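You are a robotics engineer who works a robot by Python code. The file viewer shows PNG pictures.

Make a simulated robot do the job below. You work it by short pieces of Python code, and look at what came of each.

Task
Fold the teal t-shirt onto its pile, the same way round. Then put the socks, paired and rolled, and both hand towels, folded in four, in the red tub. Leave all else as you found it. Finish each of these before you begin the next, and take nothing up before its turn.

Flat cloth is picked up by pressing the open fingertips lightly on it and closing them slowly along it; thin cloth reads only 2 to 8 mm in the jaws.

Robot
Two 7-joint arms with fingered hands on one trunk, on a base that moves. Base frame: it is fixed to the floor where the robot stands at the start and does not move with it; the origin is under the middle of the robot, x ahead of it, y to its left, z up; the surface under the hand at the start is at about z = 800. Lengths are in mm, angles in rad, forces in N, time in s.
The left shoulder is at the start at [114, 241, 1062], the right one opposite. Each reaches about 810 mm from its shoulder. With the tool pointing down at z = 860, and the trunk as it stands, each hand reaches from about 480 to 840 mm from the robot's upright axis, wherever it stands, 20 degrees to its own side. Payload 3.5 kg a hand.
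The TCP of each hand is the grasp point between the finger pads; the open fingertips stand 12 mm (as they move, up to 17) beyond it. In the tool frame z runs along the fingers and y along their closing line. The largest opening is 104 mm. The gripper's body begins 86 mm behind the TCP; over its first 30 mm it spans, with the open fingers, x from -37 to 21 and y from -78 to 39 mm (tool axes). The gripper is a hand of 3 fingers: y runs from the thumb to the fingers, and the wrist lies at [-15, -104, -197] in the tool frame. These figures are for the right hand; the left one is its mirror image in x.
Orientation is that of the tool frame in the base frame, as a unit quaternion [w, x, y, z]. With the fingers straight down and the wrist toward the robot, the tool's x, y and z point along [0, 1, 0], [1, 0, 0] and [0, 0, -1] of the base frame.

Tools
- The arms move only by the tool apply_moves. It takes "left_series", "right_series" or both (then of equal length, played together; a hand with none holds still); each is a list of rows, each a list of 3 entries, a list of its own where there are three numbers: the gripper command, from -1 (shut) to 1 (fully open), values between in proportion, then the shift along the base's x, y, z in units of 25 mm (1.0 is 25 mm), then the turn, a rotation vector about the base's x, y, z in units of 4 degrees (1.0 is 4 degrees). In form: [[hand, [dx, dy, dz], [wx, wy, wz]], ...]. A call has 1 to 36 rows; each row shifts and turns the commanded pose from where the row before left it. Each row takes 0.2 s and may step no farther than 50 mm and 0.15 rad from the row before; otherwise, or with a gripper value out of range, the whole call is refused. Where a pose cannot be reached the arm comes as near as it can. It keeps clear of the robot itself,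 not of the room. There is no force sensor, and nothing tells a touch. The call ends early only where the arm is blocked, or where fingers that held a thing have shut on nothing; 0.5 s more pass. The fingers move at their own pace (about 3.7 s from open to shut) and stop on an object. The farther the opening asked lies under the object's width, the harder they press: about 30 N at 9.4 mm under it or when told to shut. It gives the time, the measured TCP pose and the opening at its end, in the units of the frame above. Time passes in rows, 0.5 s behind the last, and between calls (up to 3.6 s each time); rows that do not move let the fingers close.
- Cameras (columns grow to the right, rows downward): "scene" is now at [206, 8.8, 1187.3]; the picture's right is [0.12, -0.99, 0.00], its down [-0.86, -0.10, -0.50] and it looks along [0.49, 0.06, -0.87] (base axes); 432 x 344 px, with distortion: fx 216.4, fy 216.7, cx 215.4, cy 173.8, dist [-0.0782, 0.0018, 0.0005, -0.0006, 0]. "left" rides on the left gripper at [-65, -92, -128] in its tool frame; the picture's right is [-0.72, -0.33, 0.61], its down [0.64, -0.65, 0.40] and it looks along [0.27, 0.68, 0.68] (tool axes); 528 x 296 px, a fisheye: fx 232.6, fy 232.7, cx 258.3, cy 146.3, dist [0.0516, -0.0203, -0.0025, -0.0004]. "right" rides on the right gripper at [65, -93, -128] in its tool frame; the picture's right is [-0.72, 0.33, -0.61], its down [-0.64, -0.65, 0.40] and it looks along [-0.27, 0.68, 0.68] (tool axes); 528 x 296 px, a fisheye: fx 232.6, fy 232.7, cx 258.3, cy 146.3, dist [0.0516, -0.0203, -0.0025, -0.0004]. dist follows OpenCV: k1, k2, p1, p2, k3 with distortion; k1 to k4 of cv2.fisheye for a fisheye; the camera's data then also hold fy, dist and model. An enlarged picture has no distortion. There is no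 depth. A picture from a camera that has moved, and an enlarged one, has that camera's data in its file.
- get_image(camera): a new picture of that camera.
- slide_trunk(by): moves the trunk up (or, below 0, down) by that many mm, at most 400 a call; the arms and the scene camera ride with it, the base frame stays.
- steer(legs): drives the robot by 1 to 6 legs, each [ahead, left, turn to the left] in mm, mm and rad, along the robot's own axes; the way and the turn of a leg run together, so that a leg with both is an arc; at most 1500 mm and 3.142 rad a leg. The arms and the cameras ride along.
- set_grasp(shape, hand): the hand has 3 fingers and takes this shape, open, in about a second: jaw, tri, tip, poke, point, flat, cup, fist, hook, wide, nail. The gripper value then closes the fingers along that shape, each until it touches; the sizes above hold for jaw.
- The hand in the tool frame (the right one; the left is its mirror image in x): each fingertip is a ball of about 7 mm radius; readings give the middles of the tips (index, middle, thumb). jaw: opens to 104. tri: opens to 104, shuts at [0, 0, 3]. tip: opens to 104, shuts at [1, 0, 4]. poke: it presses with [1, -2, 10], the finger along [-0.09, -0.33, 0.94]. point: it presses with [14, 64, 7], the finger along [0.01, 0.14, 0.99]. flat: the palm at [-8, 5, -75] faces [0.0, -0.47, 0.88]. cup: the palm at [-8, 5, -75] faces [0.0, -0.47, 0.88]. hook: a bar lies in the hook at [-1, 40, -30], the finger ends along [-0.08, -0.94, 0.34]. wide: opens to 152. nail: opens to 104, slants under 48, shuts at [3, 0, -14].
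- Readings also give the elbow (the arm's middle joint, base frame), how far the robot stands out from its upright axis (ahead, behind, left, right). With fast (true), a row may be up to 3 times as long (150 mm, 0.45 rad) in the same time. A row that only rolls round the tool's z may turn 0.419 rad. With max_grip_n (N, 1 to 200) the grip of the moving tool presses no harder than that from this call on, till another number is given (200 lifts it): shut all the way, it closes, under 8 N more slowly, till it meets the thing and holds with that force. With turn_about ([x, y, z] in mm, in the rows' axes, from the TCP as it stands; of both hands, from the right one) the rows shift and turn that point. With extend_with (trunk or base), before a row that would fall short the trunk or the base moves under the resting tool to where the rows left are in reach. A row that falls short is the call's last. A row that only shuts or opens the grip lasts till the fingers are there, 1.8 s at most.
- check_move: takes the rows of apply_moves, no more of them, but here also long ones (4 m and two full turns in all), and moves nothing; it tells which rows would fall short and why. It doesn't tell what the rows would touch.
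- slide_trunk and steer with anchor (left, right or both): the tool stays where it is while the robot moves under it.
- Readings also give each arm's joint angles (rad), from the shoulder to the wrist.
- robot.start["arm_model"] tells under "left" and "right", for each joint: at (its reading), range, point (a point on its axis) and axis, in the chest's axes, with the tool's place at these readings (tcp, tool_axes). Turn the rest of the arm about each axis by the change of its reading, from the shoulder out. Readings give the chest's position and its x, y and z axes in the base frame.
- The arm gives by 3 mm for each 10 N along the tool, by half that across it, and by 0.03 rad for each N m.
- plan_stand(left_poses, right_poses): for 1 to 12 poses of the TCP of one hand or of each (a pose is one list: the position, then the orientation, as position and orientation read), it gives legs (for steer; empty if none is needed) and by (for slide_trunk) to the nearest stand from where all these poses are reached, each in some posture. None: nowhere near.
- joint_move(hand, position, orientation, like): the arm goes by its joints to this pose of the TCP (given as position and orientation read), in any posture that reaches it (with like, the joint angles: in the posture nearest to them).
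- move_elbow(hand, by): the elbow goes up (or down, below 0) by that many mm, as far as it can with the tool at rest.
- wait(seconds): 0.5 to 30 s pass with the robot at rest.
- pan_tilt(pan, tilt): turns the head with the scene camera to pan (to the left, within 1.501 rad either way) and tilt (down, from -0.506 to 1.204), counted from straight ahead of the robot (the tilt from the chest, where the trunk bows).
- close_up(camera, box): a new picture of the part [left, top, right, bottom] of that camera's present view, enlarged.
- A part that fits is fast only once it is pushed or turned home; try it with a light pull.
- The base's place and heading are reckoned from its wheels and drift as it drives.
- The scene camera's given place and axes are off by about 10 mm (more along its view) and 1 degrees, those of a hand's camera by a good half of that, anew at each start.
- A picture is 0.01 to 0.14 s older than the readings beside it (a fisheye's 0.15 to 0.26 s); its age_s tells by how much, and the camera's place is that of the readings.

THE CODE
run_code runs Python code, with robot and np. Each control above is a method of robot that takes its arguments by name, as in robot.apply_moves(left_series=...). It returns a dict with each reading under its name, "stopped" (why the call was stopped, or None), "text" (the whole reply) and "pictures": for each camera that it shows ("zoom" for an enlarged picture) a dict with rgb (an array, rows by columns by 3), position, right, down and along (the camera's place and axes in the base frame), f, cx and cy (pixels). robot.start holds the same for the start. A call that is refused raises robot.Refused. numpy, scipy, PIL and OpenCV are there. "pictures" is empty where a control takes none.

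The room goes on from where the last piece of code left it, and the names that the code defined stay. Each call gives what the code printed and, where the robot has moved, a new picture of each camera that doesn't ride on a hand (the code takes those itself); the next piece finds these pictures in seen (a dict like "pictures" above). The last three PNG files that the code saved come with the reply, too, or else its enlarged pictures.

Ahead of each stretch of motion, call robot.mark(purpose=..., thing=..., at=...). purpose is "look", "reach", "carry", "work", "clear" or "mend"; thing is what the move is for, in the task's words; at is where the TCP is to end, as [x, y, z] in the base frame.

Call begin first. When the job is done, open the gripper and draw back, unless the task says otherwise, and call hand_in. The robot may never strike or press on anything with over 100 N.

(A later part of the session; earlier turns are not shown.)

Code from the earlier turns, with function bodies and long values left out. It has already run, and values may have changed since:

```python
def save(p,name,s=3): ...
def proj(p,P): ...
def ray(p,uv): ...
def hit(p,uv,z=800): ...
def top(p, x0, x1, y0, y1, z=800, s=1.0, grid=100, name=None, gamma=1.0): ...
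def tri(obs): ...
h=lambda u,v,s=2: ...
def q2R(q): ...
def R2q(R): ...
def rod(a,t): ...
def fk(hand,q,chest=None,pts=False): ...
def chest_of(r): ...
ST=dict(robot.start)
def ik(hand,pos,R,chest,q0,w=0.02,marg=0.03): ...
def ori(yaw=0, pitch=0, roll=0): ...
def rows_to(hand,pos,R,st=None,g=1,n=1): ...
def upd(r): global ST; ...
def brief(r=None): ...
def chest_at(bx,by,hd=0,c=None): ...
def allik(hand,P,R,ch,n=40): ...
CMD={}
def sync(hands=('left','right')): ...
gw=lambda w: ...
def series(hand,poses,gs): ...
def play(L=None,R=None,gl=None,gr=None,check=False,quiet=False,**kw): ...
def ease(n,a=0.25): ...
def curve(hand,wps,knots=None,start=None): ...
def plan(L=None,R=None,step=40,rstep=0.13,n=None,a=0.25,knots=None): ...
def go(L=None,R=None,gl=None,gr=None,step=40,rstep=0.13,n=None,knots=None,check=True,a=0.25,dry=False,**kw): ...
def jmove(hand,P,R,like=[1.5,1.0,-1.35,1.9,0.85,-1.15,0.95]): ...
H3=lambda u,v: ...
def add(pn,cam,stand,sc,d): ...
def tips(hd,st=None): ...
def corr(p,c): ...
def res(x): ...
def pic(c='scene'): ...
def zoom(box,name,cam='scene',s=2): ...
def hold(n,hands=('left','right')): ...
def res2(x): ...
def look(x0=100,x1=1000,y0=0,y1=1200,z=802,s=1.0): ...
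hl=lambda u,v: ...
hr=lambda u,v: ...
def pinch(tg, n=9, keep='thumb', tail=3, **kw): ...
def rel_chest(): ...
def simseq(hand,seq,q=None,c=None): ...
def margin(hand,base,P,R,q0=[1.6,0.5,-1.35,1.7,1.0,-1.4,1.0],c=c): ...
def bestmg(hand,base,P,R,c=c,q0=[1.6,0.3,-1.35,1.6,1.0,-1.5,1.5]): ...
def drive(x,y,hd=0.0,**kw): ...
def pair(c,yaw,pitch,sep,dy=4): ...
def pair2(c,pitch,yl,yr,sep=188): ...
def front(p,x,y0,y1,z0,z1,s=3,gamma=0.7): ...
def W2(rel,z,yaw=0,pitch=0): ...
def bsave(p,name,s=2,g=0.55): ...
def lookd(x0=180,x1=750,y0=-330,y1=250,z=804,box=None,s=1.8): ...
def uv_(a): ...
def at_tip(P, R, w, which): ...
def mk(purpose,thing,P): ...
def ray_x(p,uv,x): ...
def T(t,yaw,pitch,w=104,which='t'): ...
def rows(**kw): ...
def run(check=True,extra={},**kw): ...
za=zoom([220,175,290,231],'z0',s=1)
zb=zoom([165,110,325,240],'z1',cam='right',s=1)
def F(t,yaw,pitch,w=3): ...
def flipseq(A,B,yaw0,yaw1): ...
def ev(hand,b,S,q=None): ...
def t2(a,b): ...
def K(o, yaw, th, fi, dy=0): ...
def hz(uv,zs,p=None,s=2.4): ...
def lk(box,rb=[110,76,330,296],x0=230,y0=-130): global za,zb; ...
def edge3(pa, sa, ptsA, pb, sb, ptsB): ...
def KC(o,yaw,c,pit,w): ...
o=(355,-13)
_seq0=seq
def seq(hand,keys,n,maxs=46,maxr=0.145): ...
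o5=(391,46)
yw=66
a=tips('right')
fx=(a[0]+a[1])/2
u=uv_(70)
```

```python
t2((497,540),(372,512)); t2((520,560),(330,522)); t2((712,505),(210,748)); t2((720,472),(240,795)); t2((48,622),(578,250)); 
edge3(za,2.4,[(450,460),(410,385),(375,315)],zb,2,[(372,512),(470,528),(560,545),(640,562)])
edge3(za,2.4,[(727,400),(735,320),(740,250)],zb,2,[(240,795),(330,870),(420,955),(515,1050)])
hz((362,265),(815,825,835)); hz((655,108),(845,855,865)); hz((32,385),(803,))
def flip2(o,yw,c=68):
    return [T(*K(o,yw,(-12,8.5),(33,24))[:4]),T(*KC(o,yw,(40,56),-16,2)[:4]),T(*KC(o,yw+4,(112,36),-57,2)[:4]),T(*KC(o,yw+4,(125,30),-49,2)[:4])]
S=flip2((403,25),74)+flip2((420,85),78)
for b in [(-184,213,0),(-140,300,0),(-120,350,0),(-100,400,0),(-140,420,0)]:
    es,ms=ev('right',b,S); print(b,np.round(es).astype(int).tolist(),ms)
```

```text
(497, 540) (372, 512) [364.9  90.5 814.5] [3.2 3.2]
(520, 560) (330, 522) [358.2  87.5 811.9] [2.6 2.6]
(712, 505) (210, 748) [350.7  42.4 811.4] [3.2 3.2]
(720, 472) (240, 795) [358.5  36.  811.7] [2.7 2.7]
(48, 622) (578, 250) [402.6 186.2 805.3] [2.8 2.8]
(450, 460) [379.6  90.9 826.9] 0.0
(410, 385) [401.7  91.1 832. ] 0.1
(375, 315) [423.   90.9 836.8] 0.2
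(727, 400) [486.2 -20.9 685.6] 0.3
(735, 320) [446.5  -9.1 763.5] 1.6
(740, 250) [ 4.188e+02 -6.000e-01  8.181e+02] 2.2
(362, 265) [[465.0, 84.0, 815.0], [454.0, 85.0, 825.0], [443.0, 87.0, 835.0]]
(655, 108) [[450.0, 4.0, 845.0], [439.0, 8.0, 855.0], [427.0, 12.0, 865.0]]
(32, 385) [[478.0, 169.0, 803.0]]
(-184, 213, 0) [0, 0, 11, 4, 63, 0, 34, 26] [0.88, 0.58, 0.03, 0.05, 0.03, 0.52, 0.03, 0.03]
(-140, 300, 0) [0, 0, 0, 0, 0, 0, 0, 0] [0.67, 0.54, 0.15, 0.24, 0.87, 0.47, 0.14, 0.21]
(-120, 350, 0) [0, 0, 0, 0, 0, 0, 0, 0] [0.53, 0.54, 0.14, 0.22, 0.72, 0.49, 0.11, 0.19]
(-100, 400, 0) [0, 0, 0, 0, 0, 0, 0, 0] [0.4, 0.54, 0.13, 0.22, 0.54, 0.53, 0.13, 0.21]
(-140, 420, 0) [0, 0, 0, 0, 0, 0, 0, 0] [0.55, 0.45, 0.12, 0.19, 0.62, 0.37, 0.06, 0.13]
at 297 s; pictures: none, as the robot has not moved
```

```python
mk('reach','socks (roll: next turn)',[399,30,818])
drive(-110,355,0.0,anchor='right'); sync()
o=(397,19); yw=72
r=run(right=seq('right',[KC(o,yw,(12,66),12,34),K(o,yw,(-13,32),(33,52)),K(o,yw,(-12,8.5),(33,27))],[3,2,3]))
print(tips('right'))
r=run(right=seq('right',[K(o,yw,(2,9),(24,22)),KC(o,yw,(12,17),28,0),KC(o,yw,(12,17),28,0)],[4,3,1]))
mk('work','socks (roll: next turn)',[428,130,838])
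r=run(right=seq('right',[KC(o,yw,(20,38),8,0),KC(o,yw+1,(40,57),-16,0),KC(o,yw+2,(68,61),-38,0),KC(o,yw+3,(96,50),-54,0),KC(o,yw+4,(114,38),-56,0)],[3,4,4,3,2]))
print(tips('right'))
r=robot.pan_tilt(pan=-0.5,tilt=0.85); upd(r)
p=pic('scene'); bsave(p,'s',2.5,0.6)
zb=zoom([110,76,330,296],'z1',cam='right',s=1); bsave(zb,'zb',2.0,0.45)
top(p,230,580,-130,270,804,2.5,50,'t',0.6)
```

```text
base [-111.9, 358.1, -0.002] None L [529.6, 644.5, 929.7] 50.5 R [411.4, 97.0, 885.2] 43.5
   right err [ 0.4 -0.9  1.6] w 34.5 [[6.4, 24.3, 3.8], [-11.5, 25.5, 4.1], [0.4, -24.9, 2.9]] None
[[401.51773233  51.42117555 828.66046234]
 [418.91522049  47.03381247 828.79629691]
 [393.04728235   6.2932112  809.97441645]]
   right err [-0.5 -0.5  1.4] w 9.5 [[7.8, 10.9, 4.0], [-11.6, 13.0, 2.6], [-0.2, -9.2, 1.1]] None
   right err [-0.  -0.4  0.1] w 1.8 [[7.1, 6.0, 3.0], [-9.4, 8.6, 2.9], [-0.6, -13.1, 3.8]] None
[[418.61823385 134.76673933 832.25350842]
 [435.00329143 132.29208761 830.14970542]
 [423.36028926 121.86753649 847.61135581]]
at 310 s; pictures: scene, z1.png, zb.png, t.png
```

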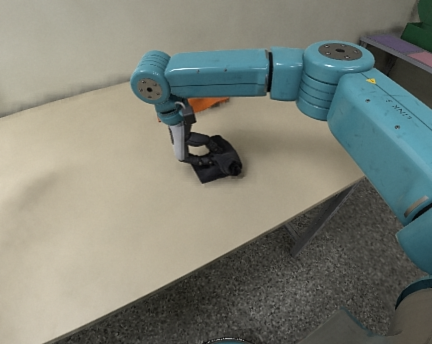

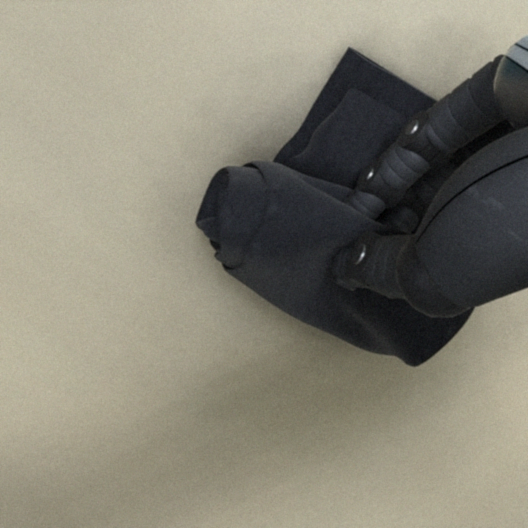

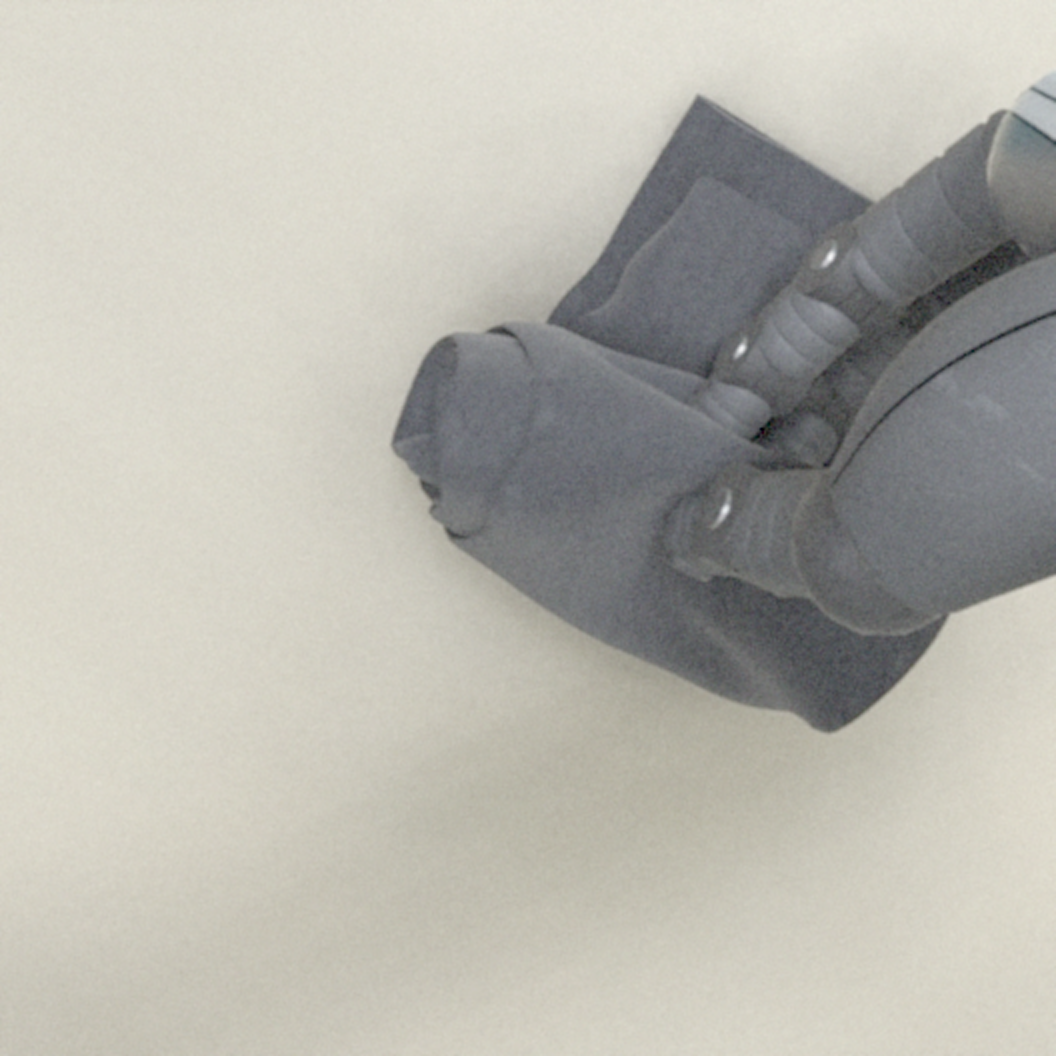

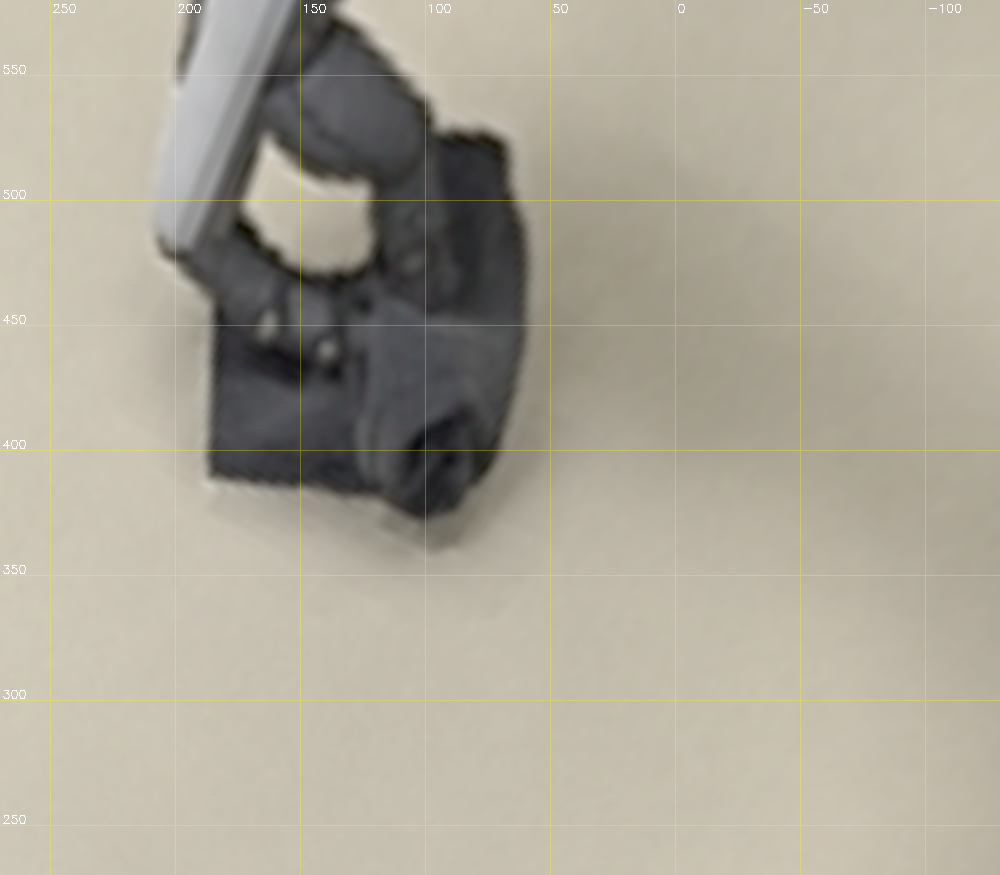

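```python
o6=(427,129)
mk('work','socks (roll: next turn)',[428,146,832])
r=run(right=seq('right',[KC(o6,82,(17,32),-52,0)],[3]))
a=tips('right'); fx=(a[0]+a[1])/2; print(fx)
u=uv_(84)
mk('clear','socks',[428,140,885])
r=run(right=seq('right',[(fx+u*2,83,-46,16,'f'),(fx+u*18+[0,0,7],84,-36,26,'f'),(fx+u*32+[0,0,36],84,-20,36,'f'),(fx+u*10+[0,0,62],84,3,40,'f')],[3,2,3,3]))
lk([170,120,270,200],x0=250,y0=-50); print(tips('right'))
```

```text
right err [ 0.2 -0.4  0.4] w 1.5 [[7.1, 6.0, 3.0], [-9.4, 8.6, 2.9], [-0.6, -13.1, 3.8]] None
[431.41490371 150.3632084  825.91983772]
   right err [ 0.6 -1.   0.2] w 39.0 [[6.5, 26.8, 4.0], [-10.2, 27.1, 3.7], [-0.1, -28.1, 3.5]] None
[[426.60421826 159.81869236 887.89362329]
 [443.23907059 158.3296955  888.26046963]
 [427.36170271 104.58597808 885.32584418]]
at 314 s; pictures: scene, za.png, zb.png, t.png
```

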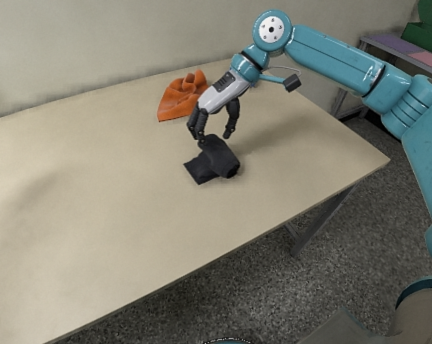

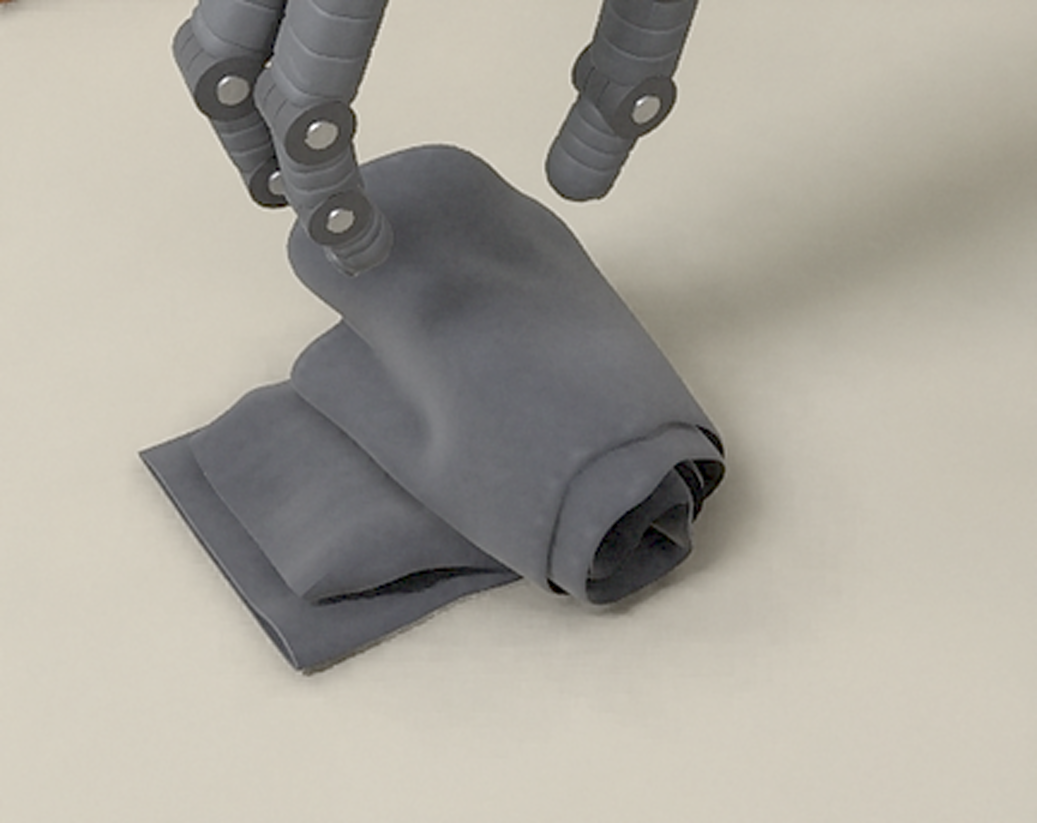

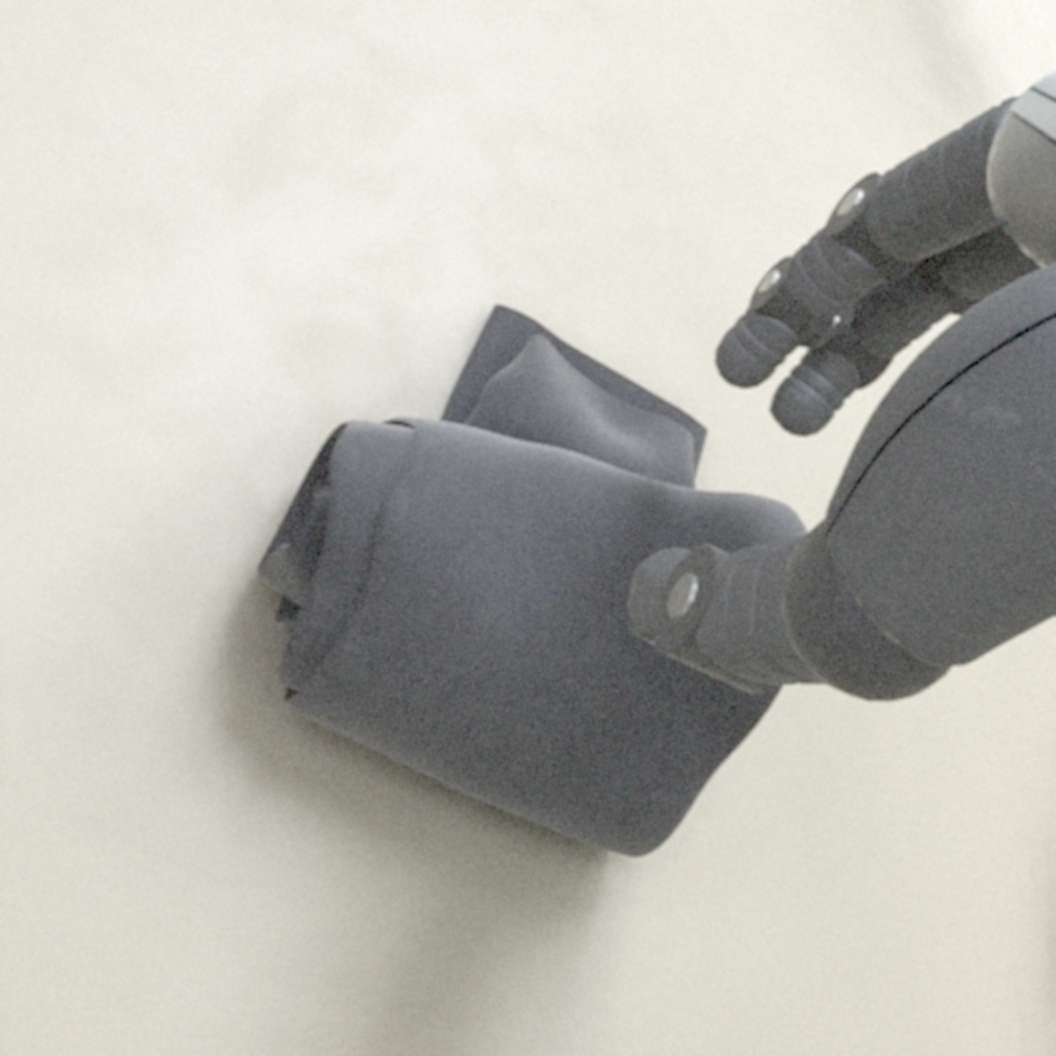

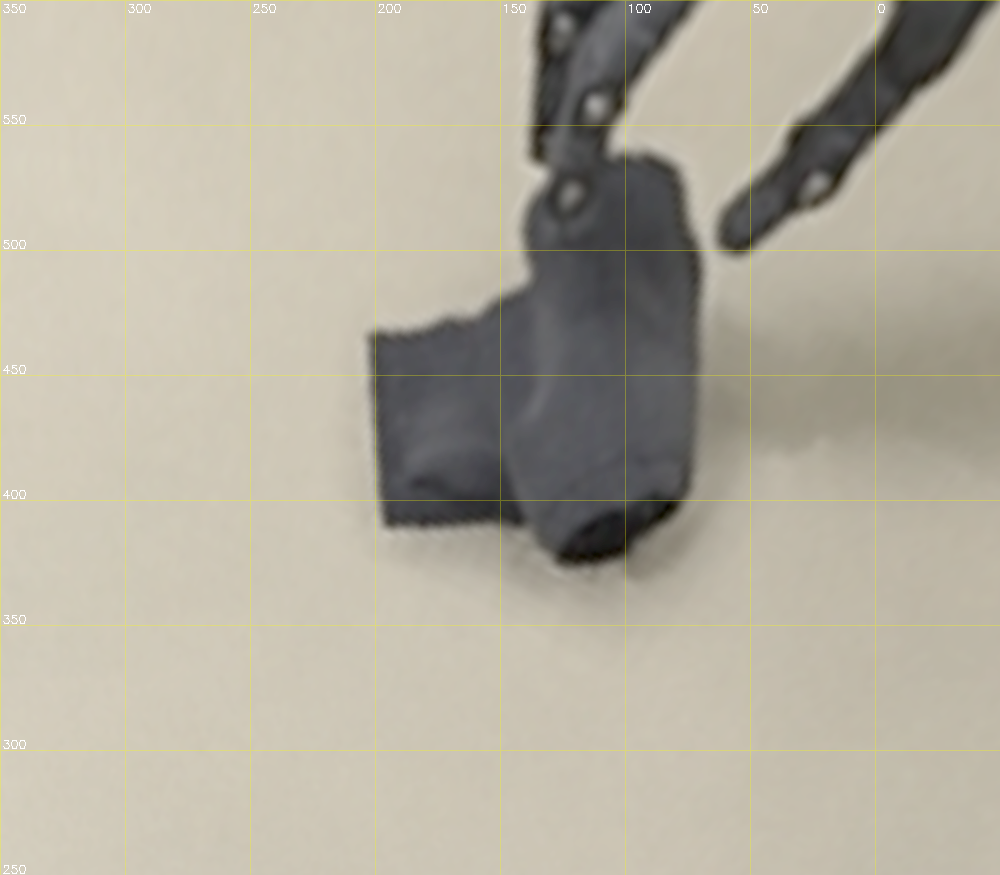

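```python
t2((555,590),(395,422)); t2((722,455),(290,697)); t2((692,545),(260,570)); t2((302,670),(498,307)); t2((140,455),(706,432))
edge3(za,2.4,[(490,545),(420,490),(350,435)],zb,2,[(410,420),(480,430),(570,450),(640,478),(700,490)])
for uv in [(320,715),(400,762),(480,800),(560,835),(635,853),(690,810)]:
    print(uv,[np.round(hit(zb,(uv[0]/2,uv[1]/2),z)[0]).tolist() for z in (812,822,832)])
for uv in [(690,400),(640,325),(570,235)]: hz(uv,(822,835,845))
```

```text
(555, 590) (395, 422) [377.3 141.2 818. ] [6. 6.]
(722, 455) (290, 697) [390.8  84.2 817.4] [2. 2.]
(692, 545) (260, 570) [373.5 103.3 813. ] [2.4 2.4]
(302, 670) (498, 307) [389.3 196.7 805.3] [3. 3.]
(140, 455) (706, 432) [467.8 202.7 803.9] [2.1 2.1]
(490, 545) [387.3 147.1 820.9] 0.1
(420, 490) [408.  154.6 823.2] 0.2
(350, 435) [430.6 161.3 823.5] 0.0
(320, 715) [[400.0, 86.0, 812.0], [398.0, 84.0, 822.0], [396.0, 82.0, 832.0]]
(400, 762) [[419.0, 84.0, 812.0], [416.0, 82.0, 822.0], [413.0, 80.0, 832.0]]
(480, 800) [[439.0, 83.0, 812.0], [435.0, 81.0, 822.0], [431.0, 79.0, 832.0]]
(560, 835) [[460.0, 83.0, 812.0], [455.0, 81.0, 822.0], [449.0, 79.0, 832.0]]
(635, 853) [[480.0, 85.0, 812.0], [473.0, 83.0, 822.0], [467.0, 81.0, 832.0]]
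(690, 810) [[492.0, 99.0, 812.0], [485.0, 96.0, 822.0], [478.0, 93.0, 832.0]]
(690, 400) [[404.0, 83.0, 822.0], [394.0, 91.0, 835.0], [386.0, 97.0, 845.0]]
(640, 325) [[432.0, 81.0, 822.0], [421.0, 88.0, 835.0], [412.0, 94.0, 845.0]]
(570, 235) [[468.0, 80.0, 822.0], [456.0, 87.0, 835.0], [447.0, 93.0, 845.0]]
at 314 s; pictures: none, as the robot has not moved
```

```python
o=(432,81); yw=89
print(ev('right',ST['base'] if 'base' in ST else (-112,358,0),flip2(o,yw-3)))
mk('reach','socks (roll: last turn)',[432,93,818])
r=run(right=seq('right',[KC(o,yw,(13,68),14,34),K(o,yw,(-13,34),(33,54)),K(o,yw,(-12,8.5),(33,28))],[3,2,3]))
r=run(right=seq('right',[K(o,yw,(2,9),(24,22)),KC(o,yw,(12,17),29,0),KC(o,yw,(12,17),29,0)],[4,3,1]))
mk('work','socks (roll: last turn)',[432,210,832])
r=run(right=seq('right',[KC(o,yw,(20,39),8,0),KC(o,yw,(41,59),-16,0),KC(o,yw,(70,63),-38,0),KC(o,yw,(98,52),-54,0),KC(o,yw,(118,39),-55,0)],[3,4,4,3,2]))
print(tips('right'))
lk([150,130,250,210],x0=250,y0=-50)
```

```text
([0.0, 0.0, 0.0, 0.0], [0.58, 0.53, 0.19, 0.27])
   right err [ 0.3 -0.6  1.6] w 34.8 [[5.9, 24.2, 4.6], [-11.0, 23.8, 3.9], [-0.3, -25.3, 3.5]] None
   right err [ 0.6 -0.6  2.7] w 8.8 [[14.8, 8.7, 2.9], [-10.3, 13.8, 3.6], [1.0, -5.3, -0.1]] None
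   right err [ 0.5 -0.8  0.4] w 5.5 [[4.6, 9.1, 2.6], [-10.8, 10.5, 4.1], [-2.0, -6.0, 0.9]] None
[[430.07444306 204.39998121 831.35519958]
 [445.45795955 203.58774054 829.34082989]
 [436.49686296 196.97449704 844.69966312]]
at 322 s; pictures: scene, za.png, zb.png, t.png
```

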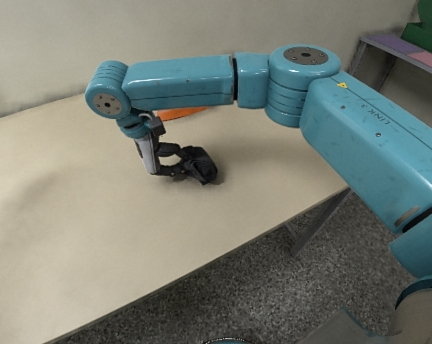

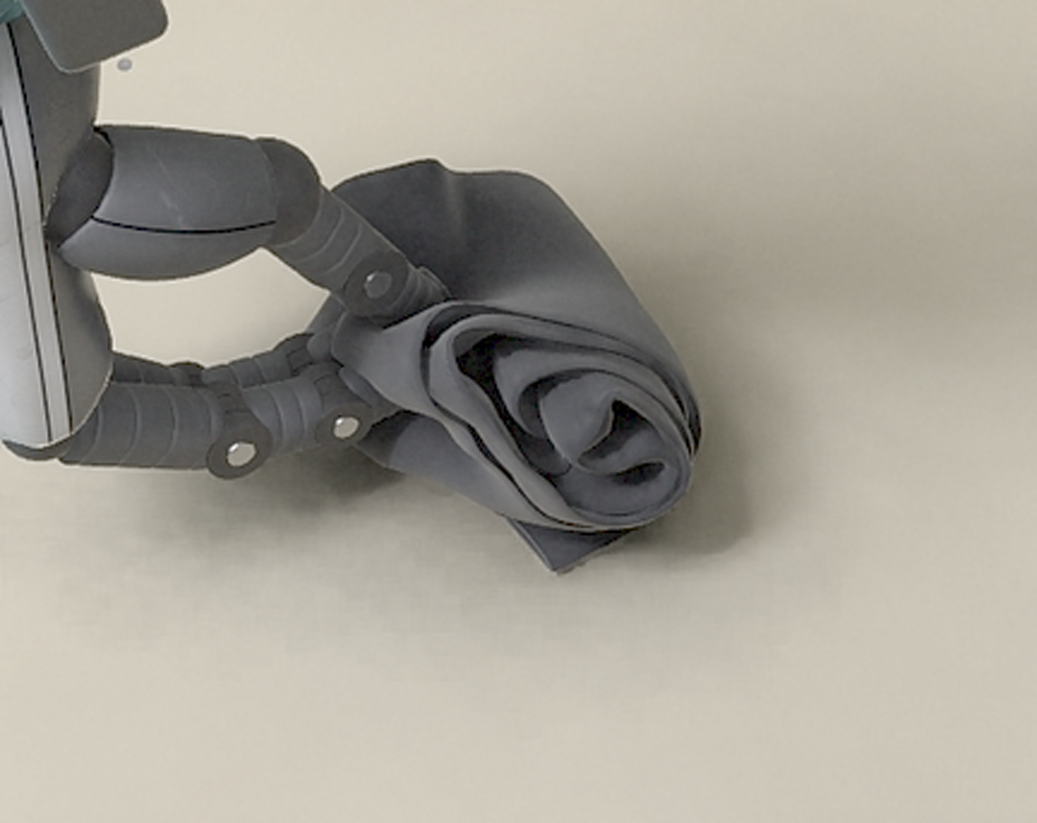

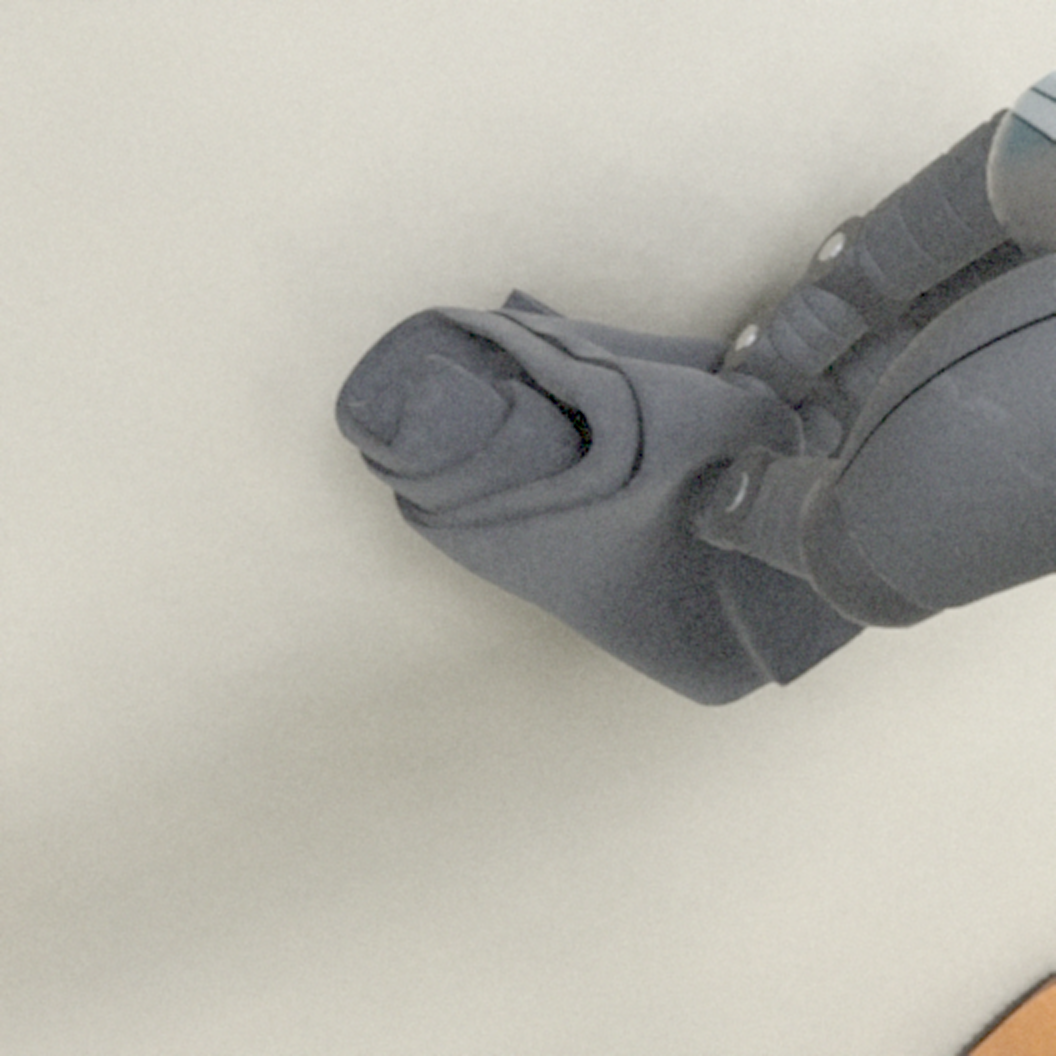

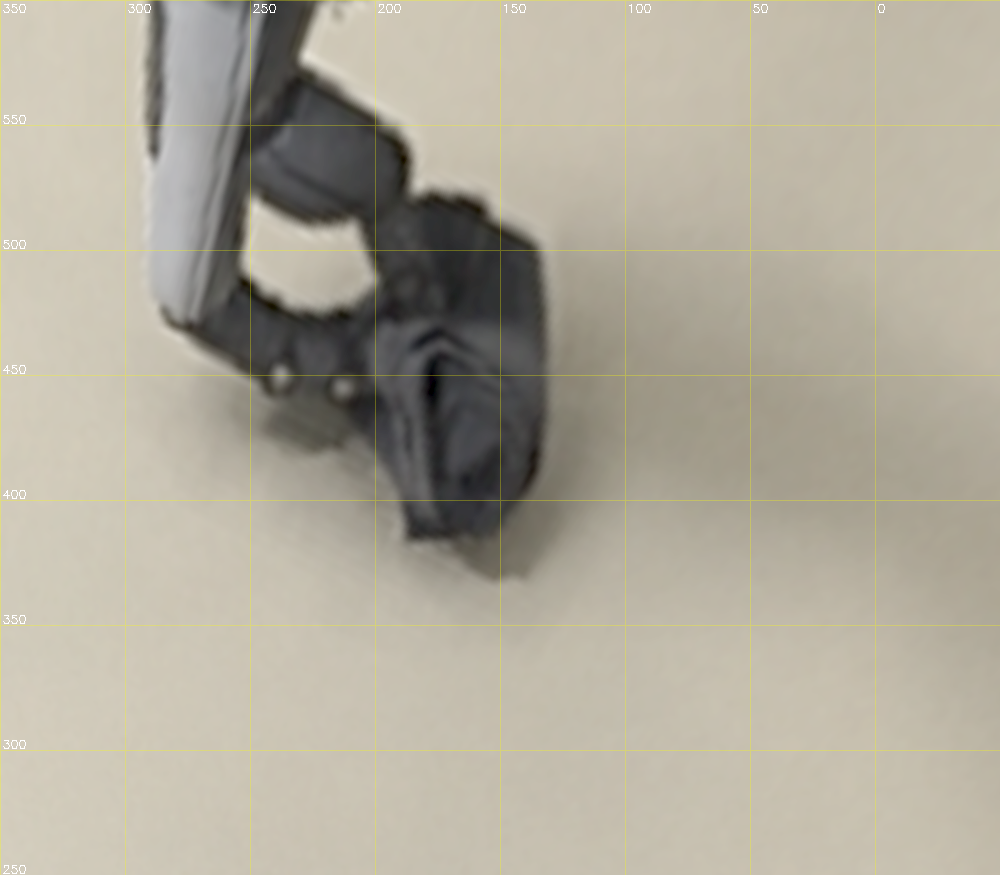

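```python
mk('work','socks (roll: last turn)',[434,213,828])
r=run(right=seq('right',[KC(o,91,(131,28),-48,0)],[3]))
a=tips('right'); fx=(a[0]+a[1])/2; print(fx)
u=uv_(91)
mk('clear','socks',[432,190,885])
r=run(right=seq('right',[(fx+u*2,91,-43,16,'f'),(fx+u*18+[0,0,7],91,-34,27,'f'),(fx+u*28+[0,0,38],91,-18,42,'f'),(fx+u*16+[0,0,62],91,-2,60,'f')],[3,2,3,3]))
lk([150,130,250,210],x0=250,y0=-50); print(tips('right'))
```

```text
right err [-0.3 -0.5  0.9] w 5.2 [[4.6, 9.1, 2.6], [-10.8, 10.5, 4.1], [-2.0, -6.0, 0.9]] None
[432.42043935 218.5190553  820.67199761]
   right err [ 0.4 -0.8  0.1] w 58.5 [[5.6, 36.9, 4.5], [-11.6, 36.8, 3.8], [-1.0, -37.9, 3.3]] None
[[426.87519847 233.50630594 882.038468  ]
 [444.07208389 233.7746109  882.7700037 ]
 [434.96393347 158.93741061 885.79242795]]
at 326 s; pictures: scene, za.png, zb.png, t.png
```

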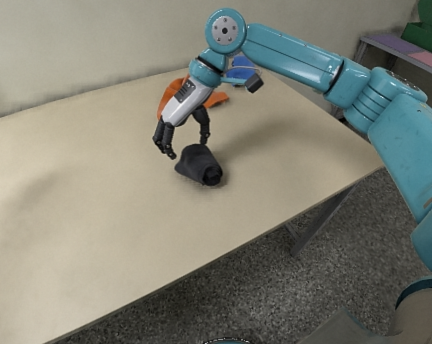

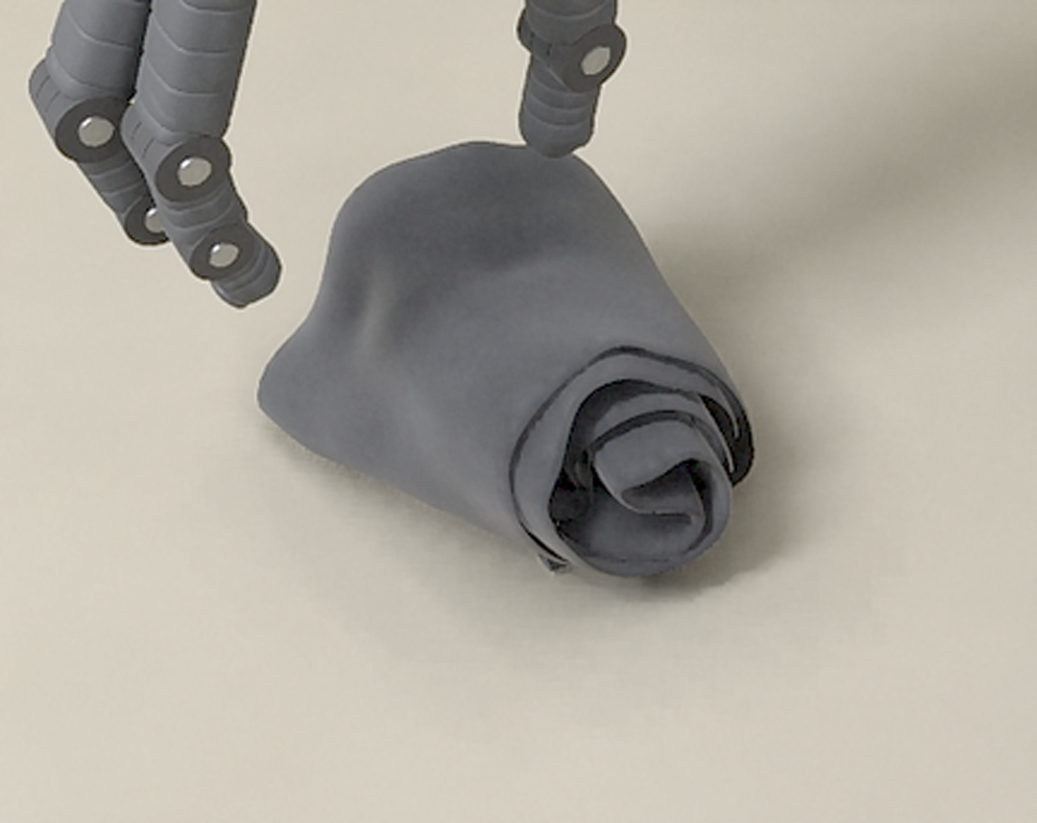

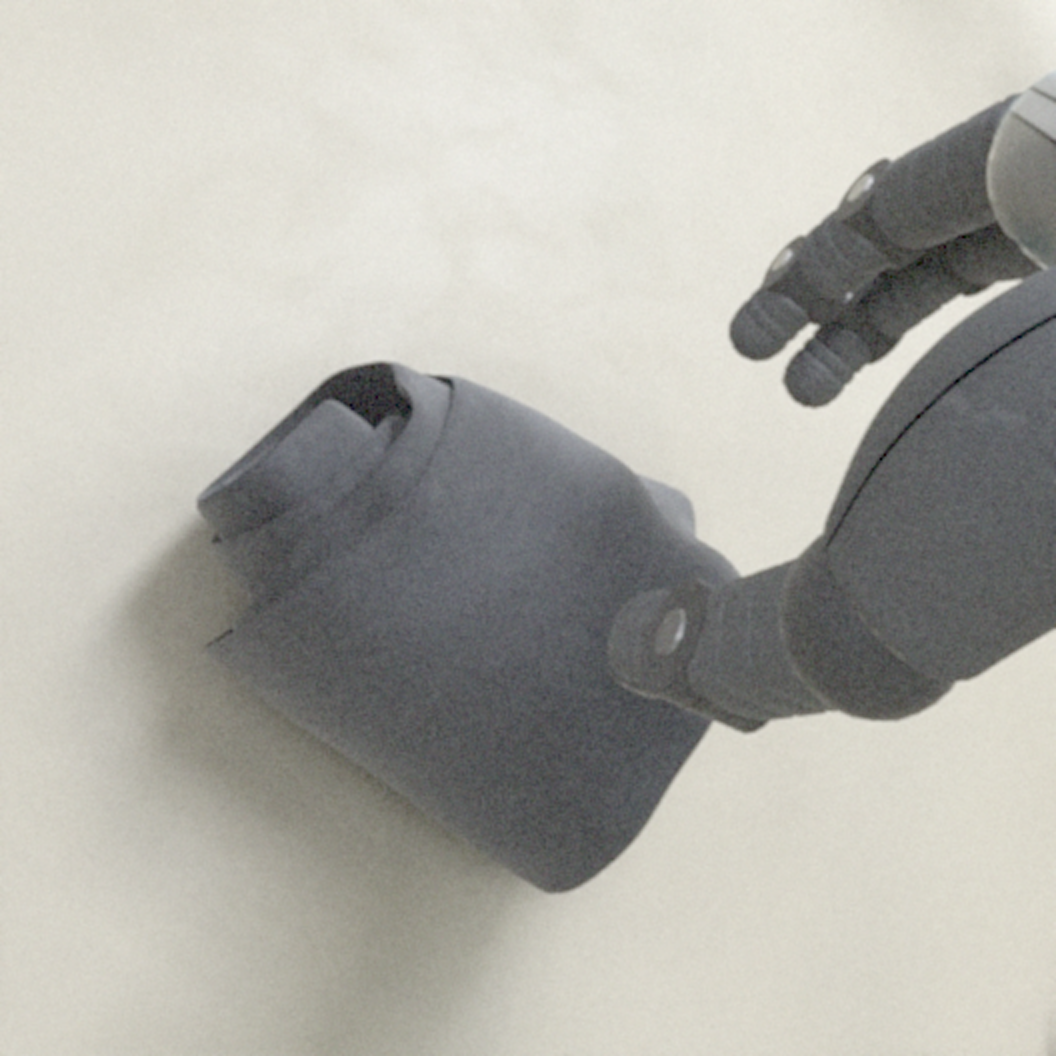

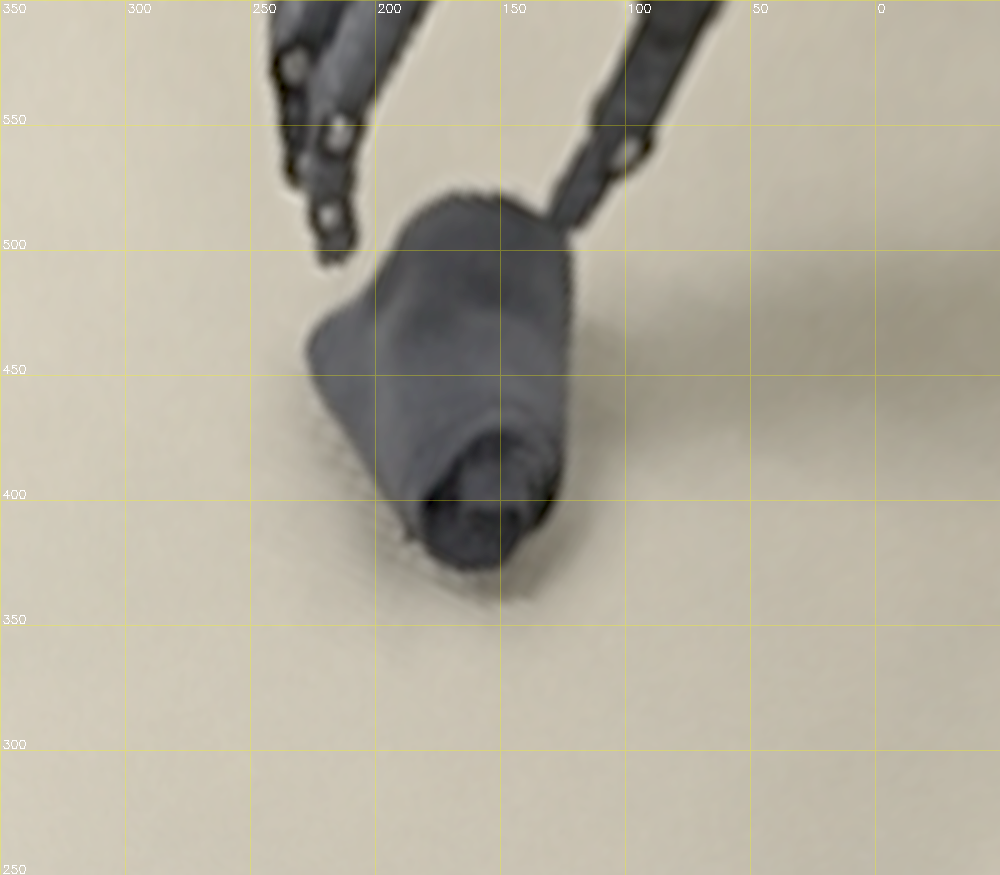

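```python
c=np.array([424,172.]); 
mk('reach','sock roll',[*c,819])
r=run(right=seq('right',[([*c,872],91,0,88,'c'),([*c,819],91,0,92,'c')],[6,4]))
r=run(right=seq('right',[([*c,819],91,0,30,'c'),([*c,819],91,0,30,'c')],[11,1]))
mk('carry','sock roll',[760,1030,825])
r=run(right=seq('right',[([*c,850],91,0,30,'c'),([c[0]+5,c[1]+10,930],85,0,30,'c')],[3,3]))
lk([130,90,250,186],x0=250,y0=-50); print(tips('right'))
```

```text
right err [ 0.1 -0.9 -0.4] w 92.8 [[4.9, 53.7, 3.3], [-11.3, 53.7, 3.7], [-0.2, -54.0, 3.0]] None
   right err [ 0.1 -1.   0.2] w 22.5 [[5.9, 17.9, 4.7], [-10.7, 19.5, 4.0], [-0.4, -16.9, 1.6]] None
   right err [-0.2 -0.7 -0. ] w 21.0 [[5.9, 17.9, 4.7], [-10.9, 19.2, 3.6], [0.2, -17.6, 2.1]] None
[[424.44021191 199.62268962 925.24802222]
 [441.29422138 199.47838353 926.27833312]
 [427.07982694 163.77439016 927.97416573]]
at 335 s; pictures: scene, za.png, zb.png, t.png
```

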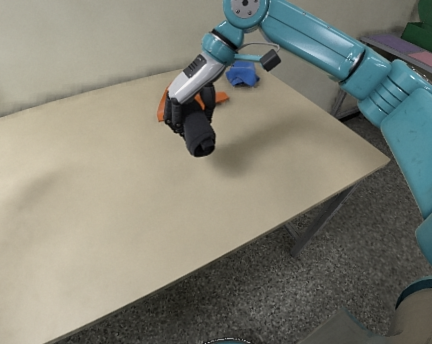

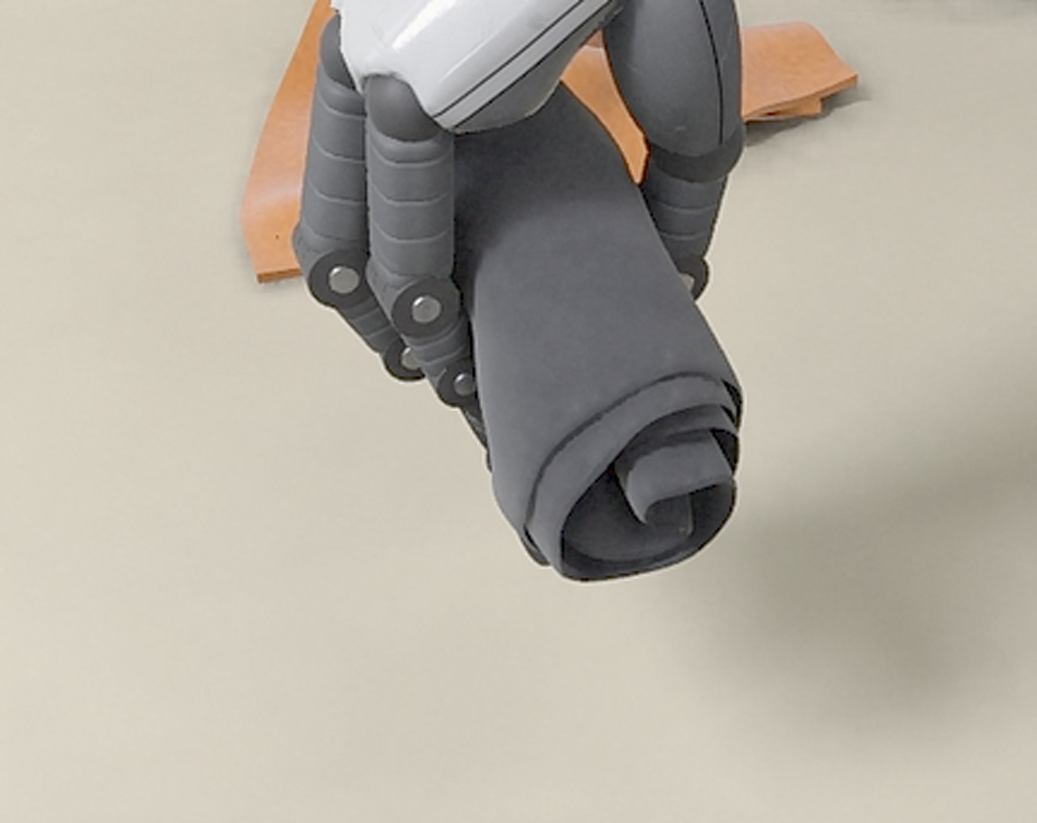

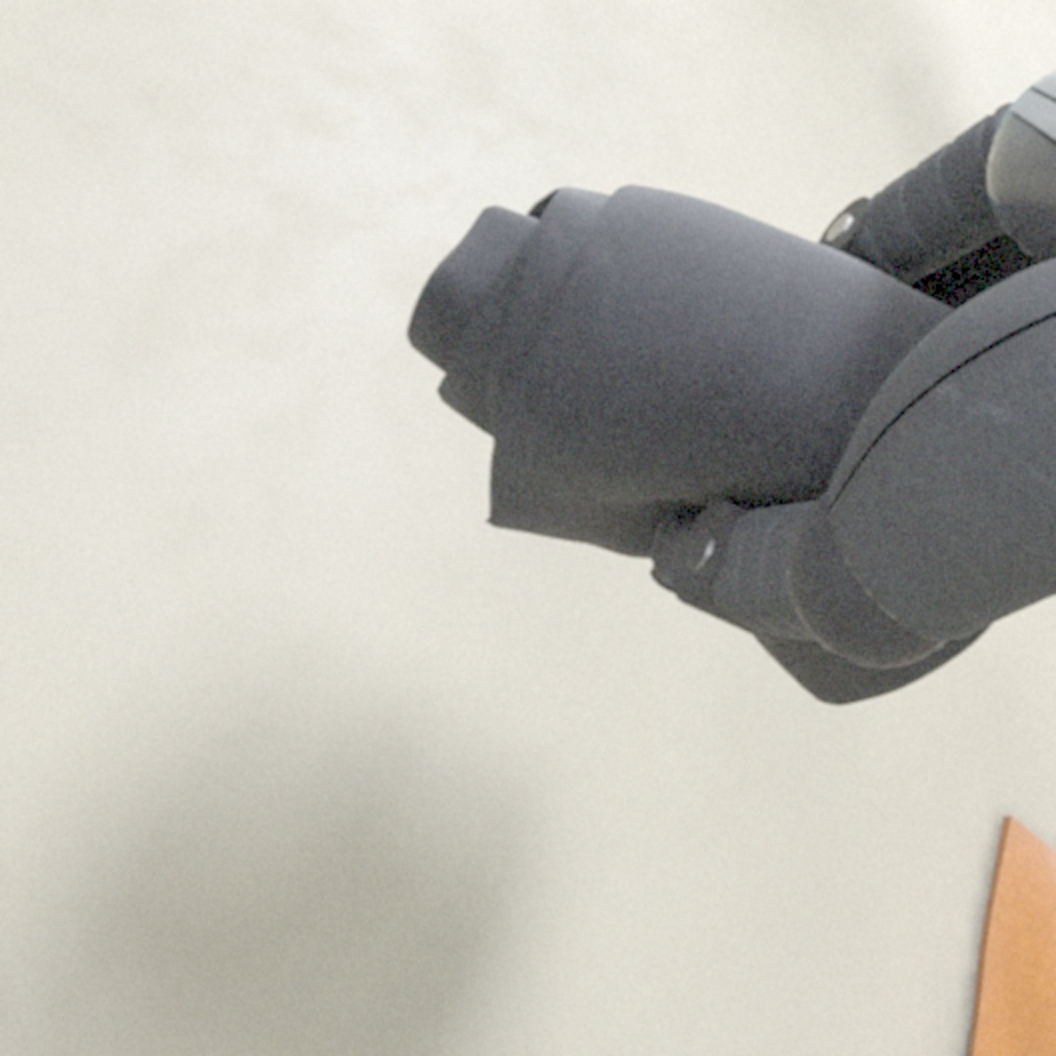

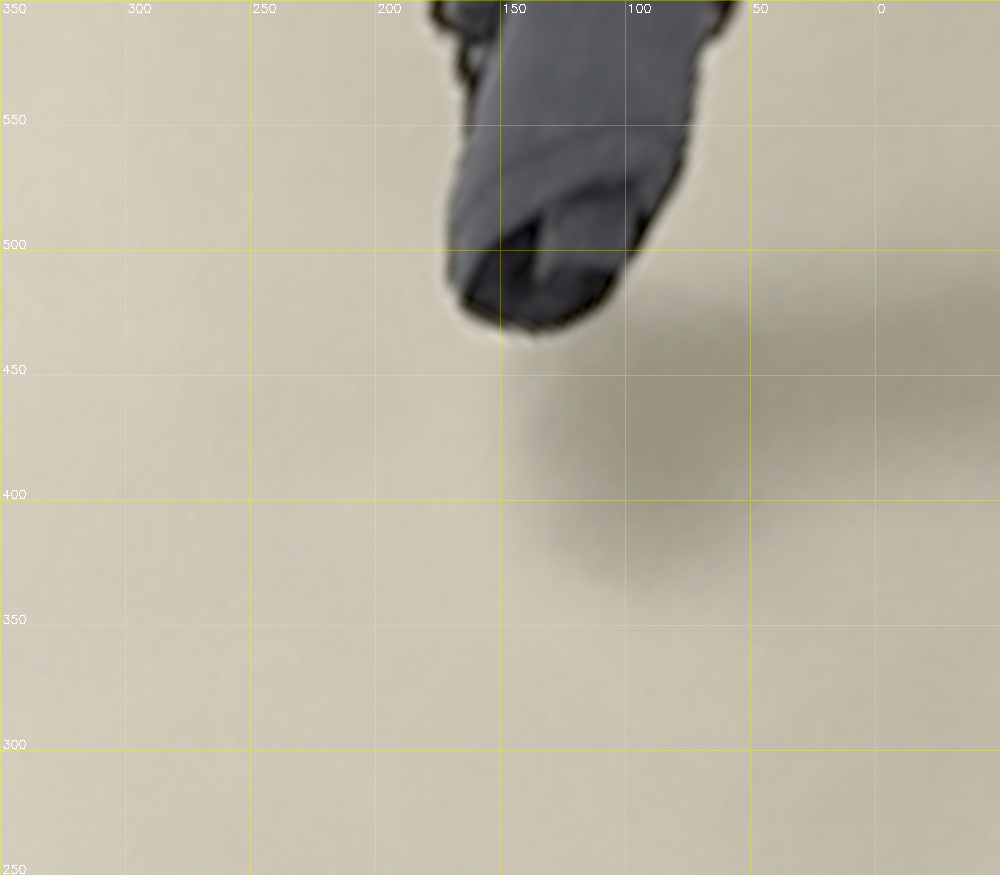

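```python
r=robot.pan_tilt(pan=0.6,tilt=0.6); upd(r)
p=pic('scene'); bsave(p,'s',2.5,0.8)
c_=proj(p,np.array([[800,1110,860.]]))[0]; print(c_)
za=zoom([int(c_[0]-62),int(c_[1]-45),int(c_[0]+62),int(c_[1]+54)],'z0',s=1); bsave(za,'za',2.4,0.8)
```

```text
[175.27515088 116.99771854]
at 337 s; pictures: scene, s.png, z0.png, za.png
```

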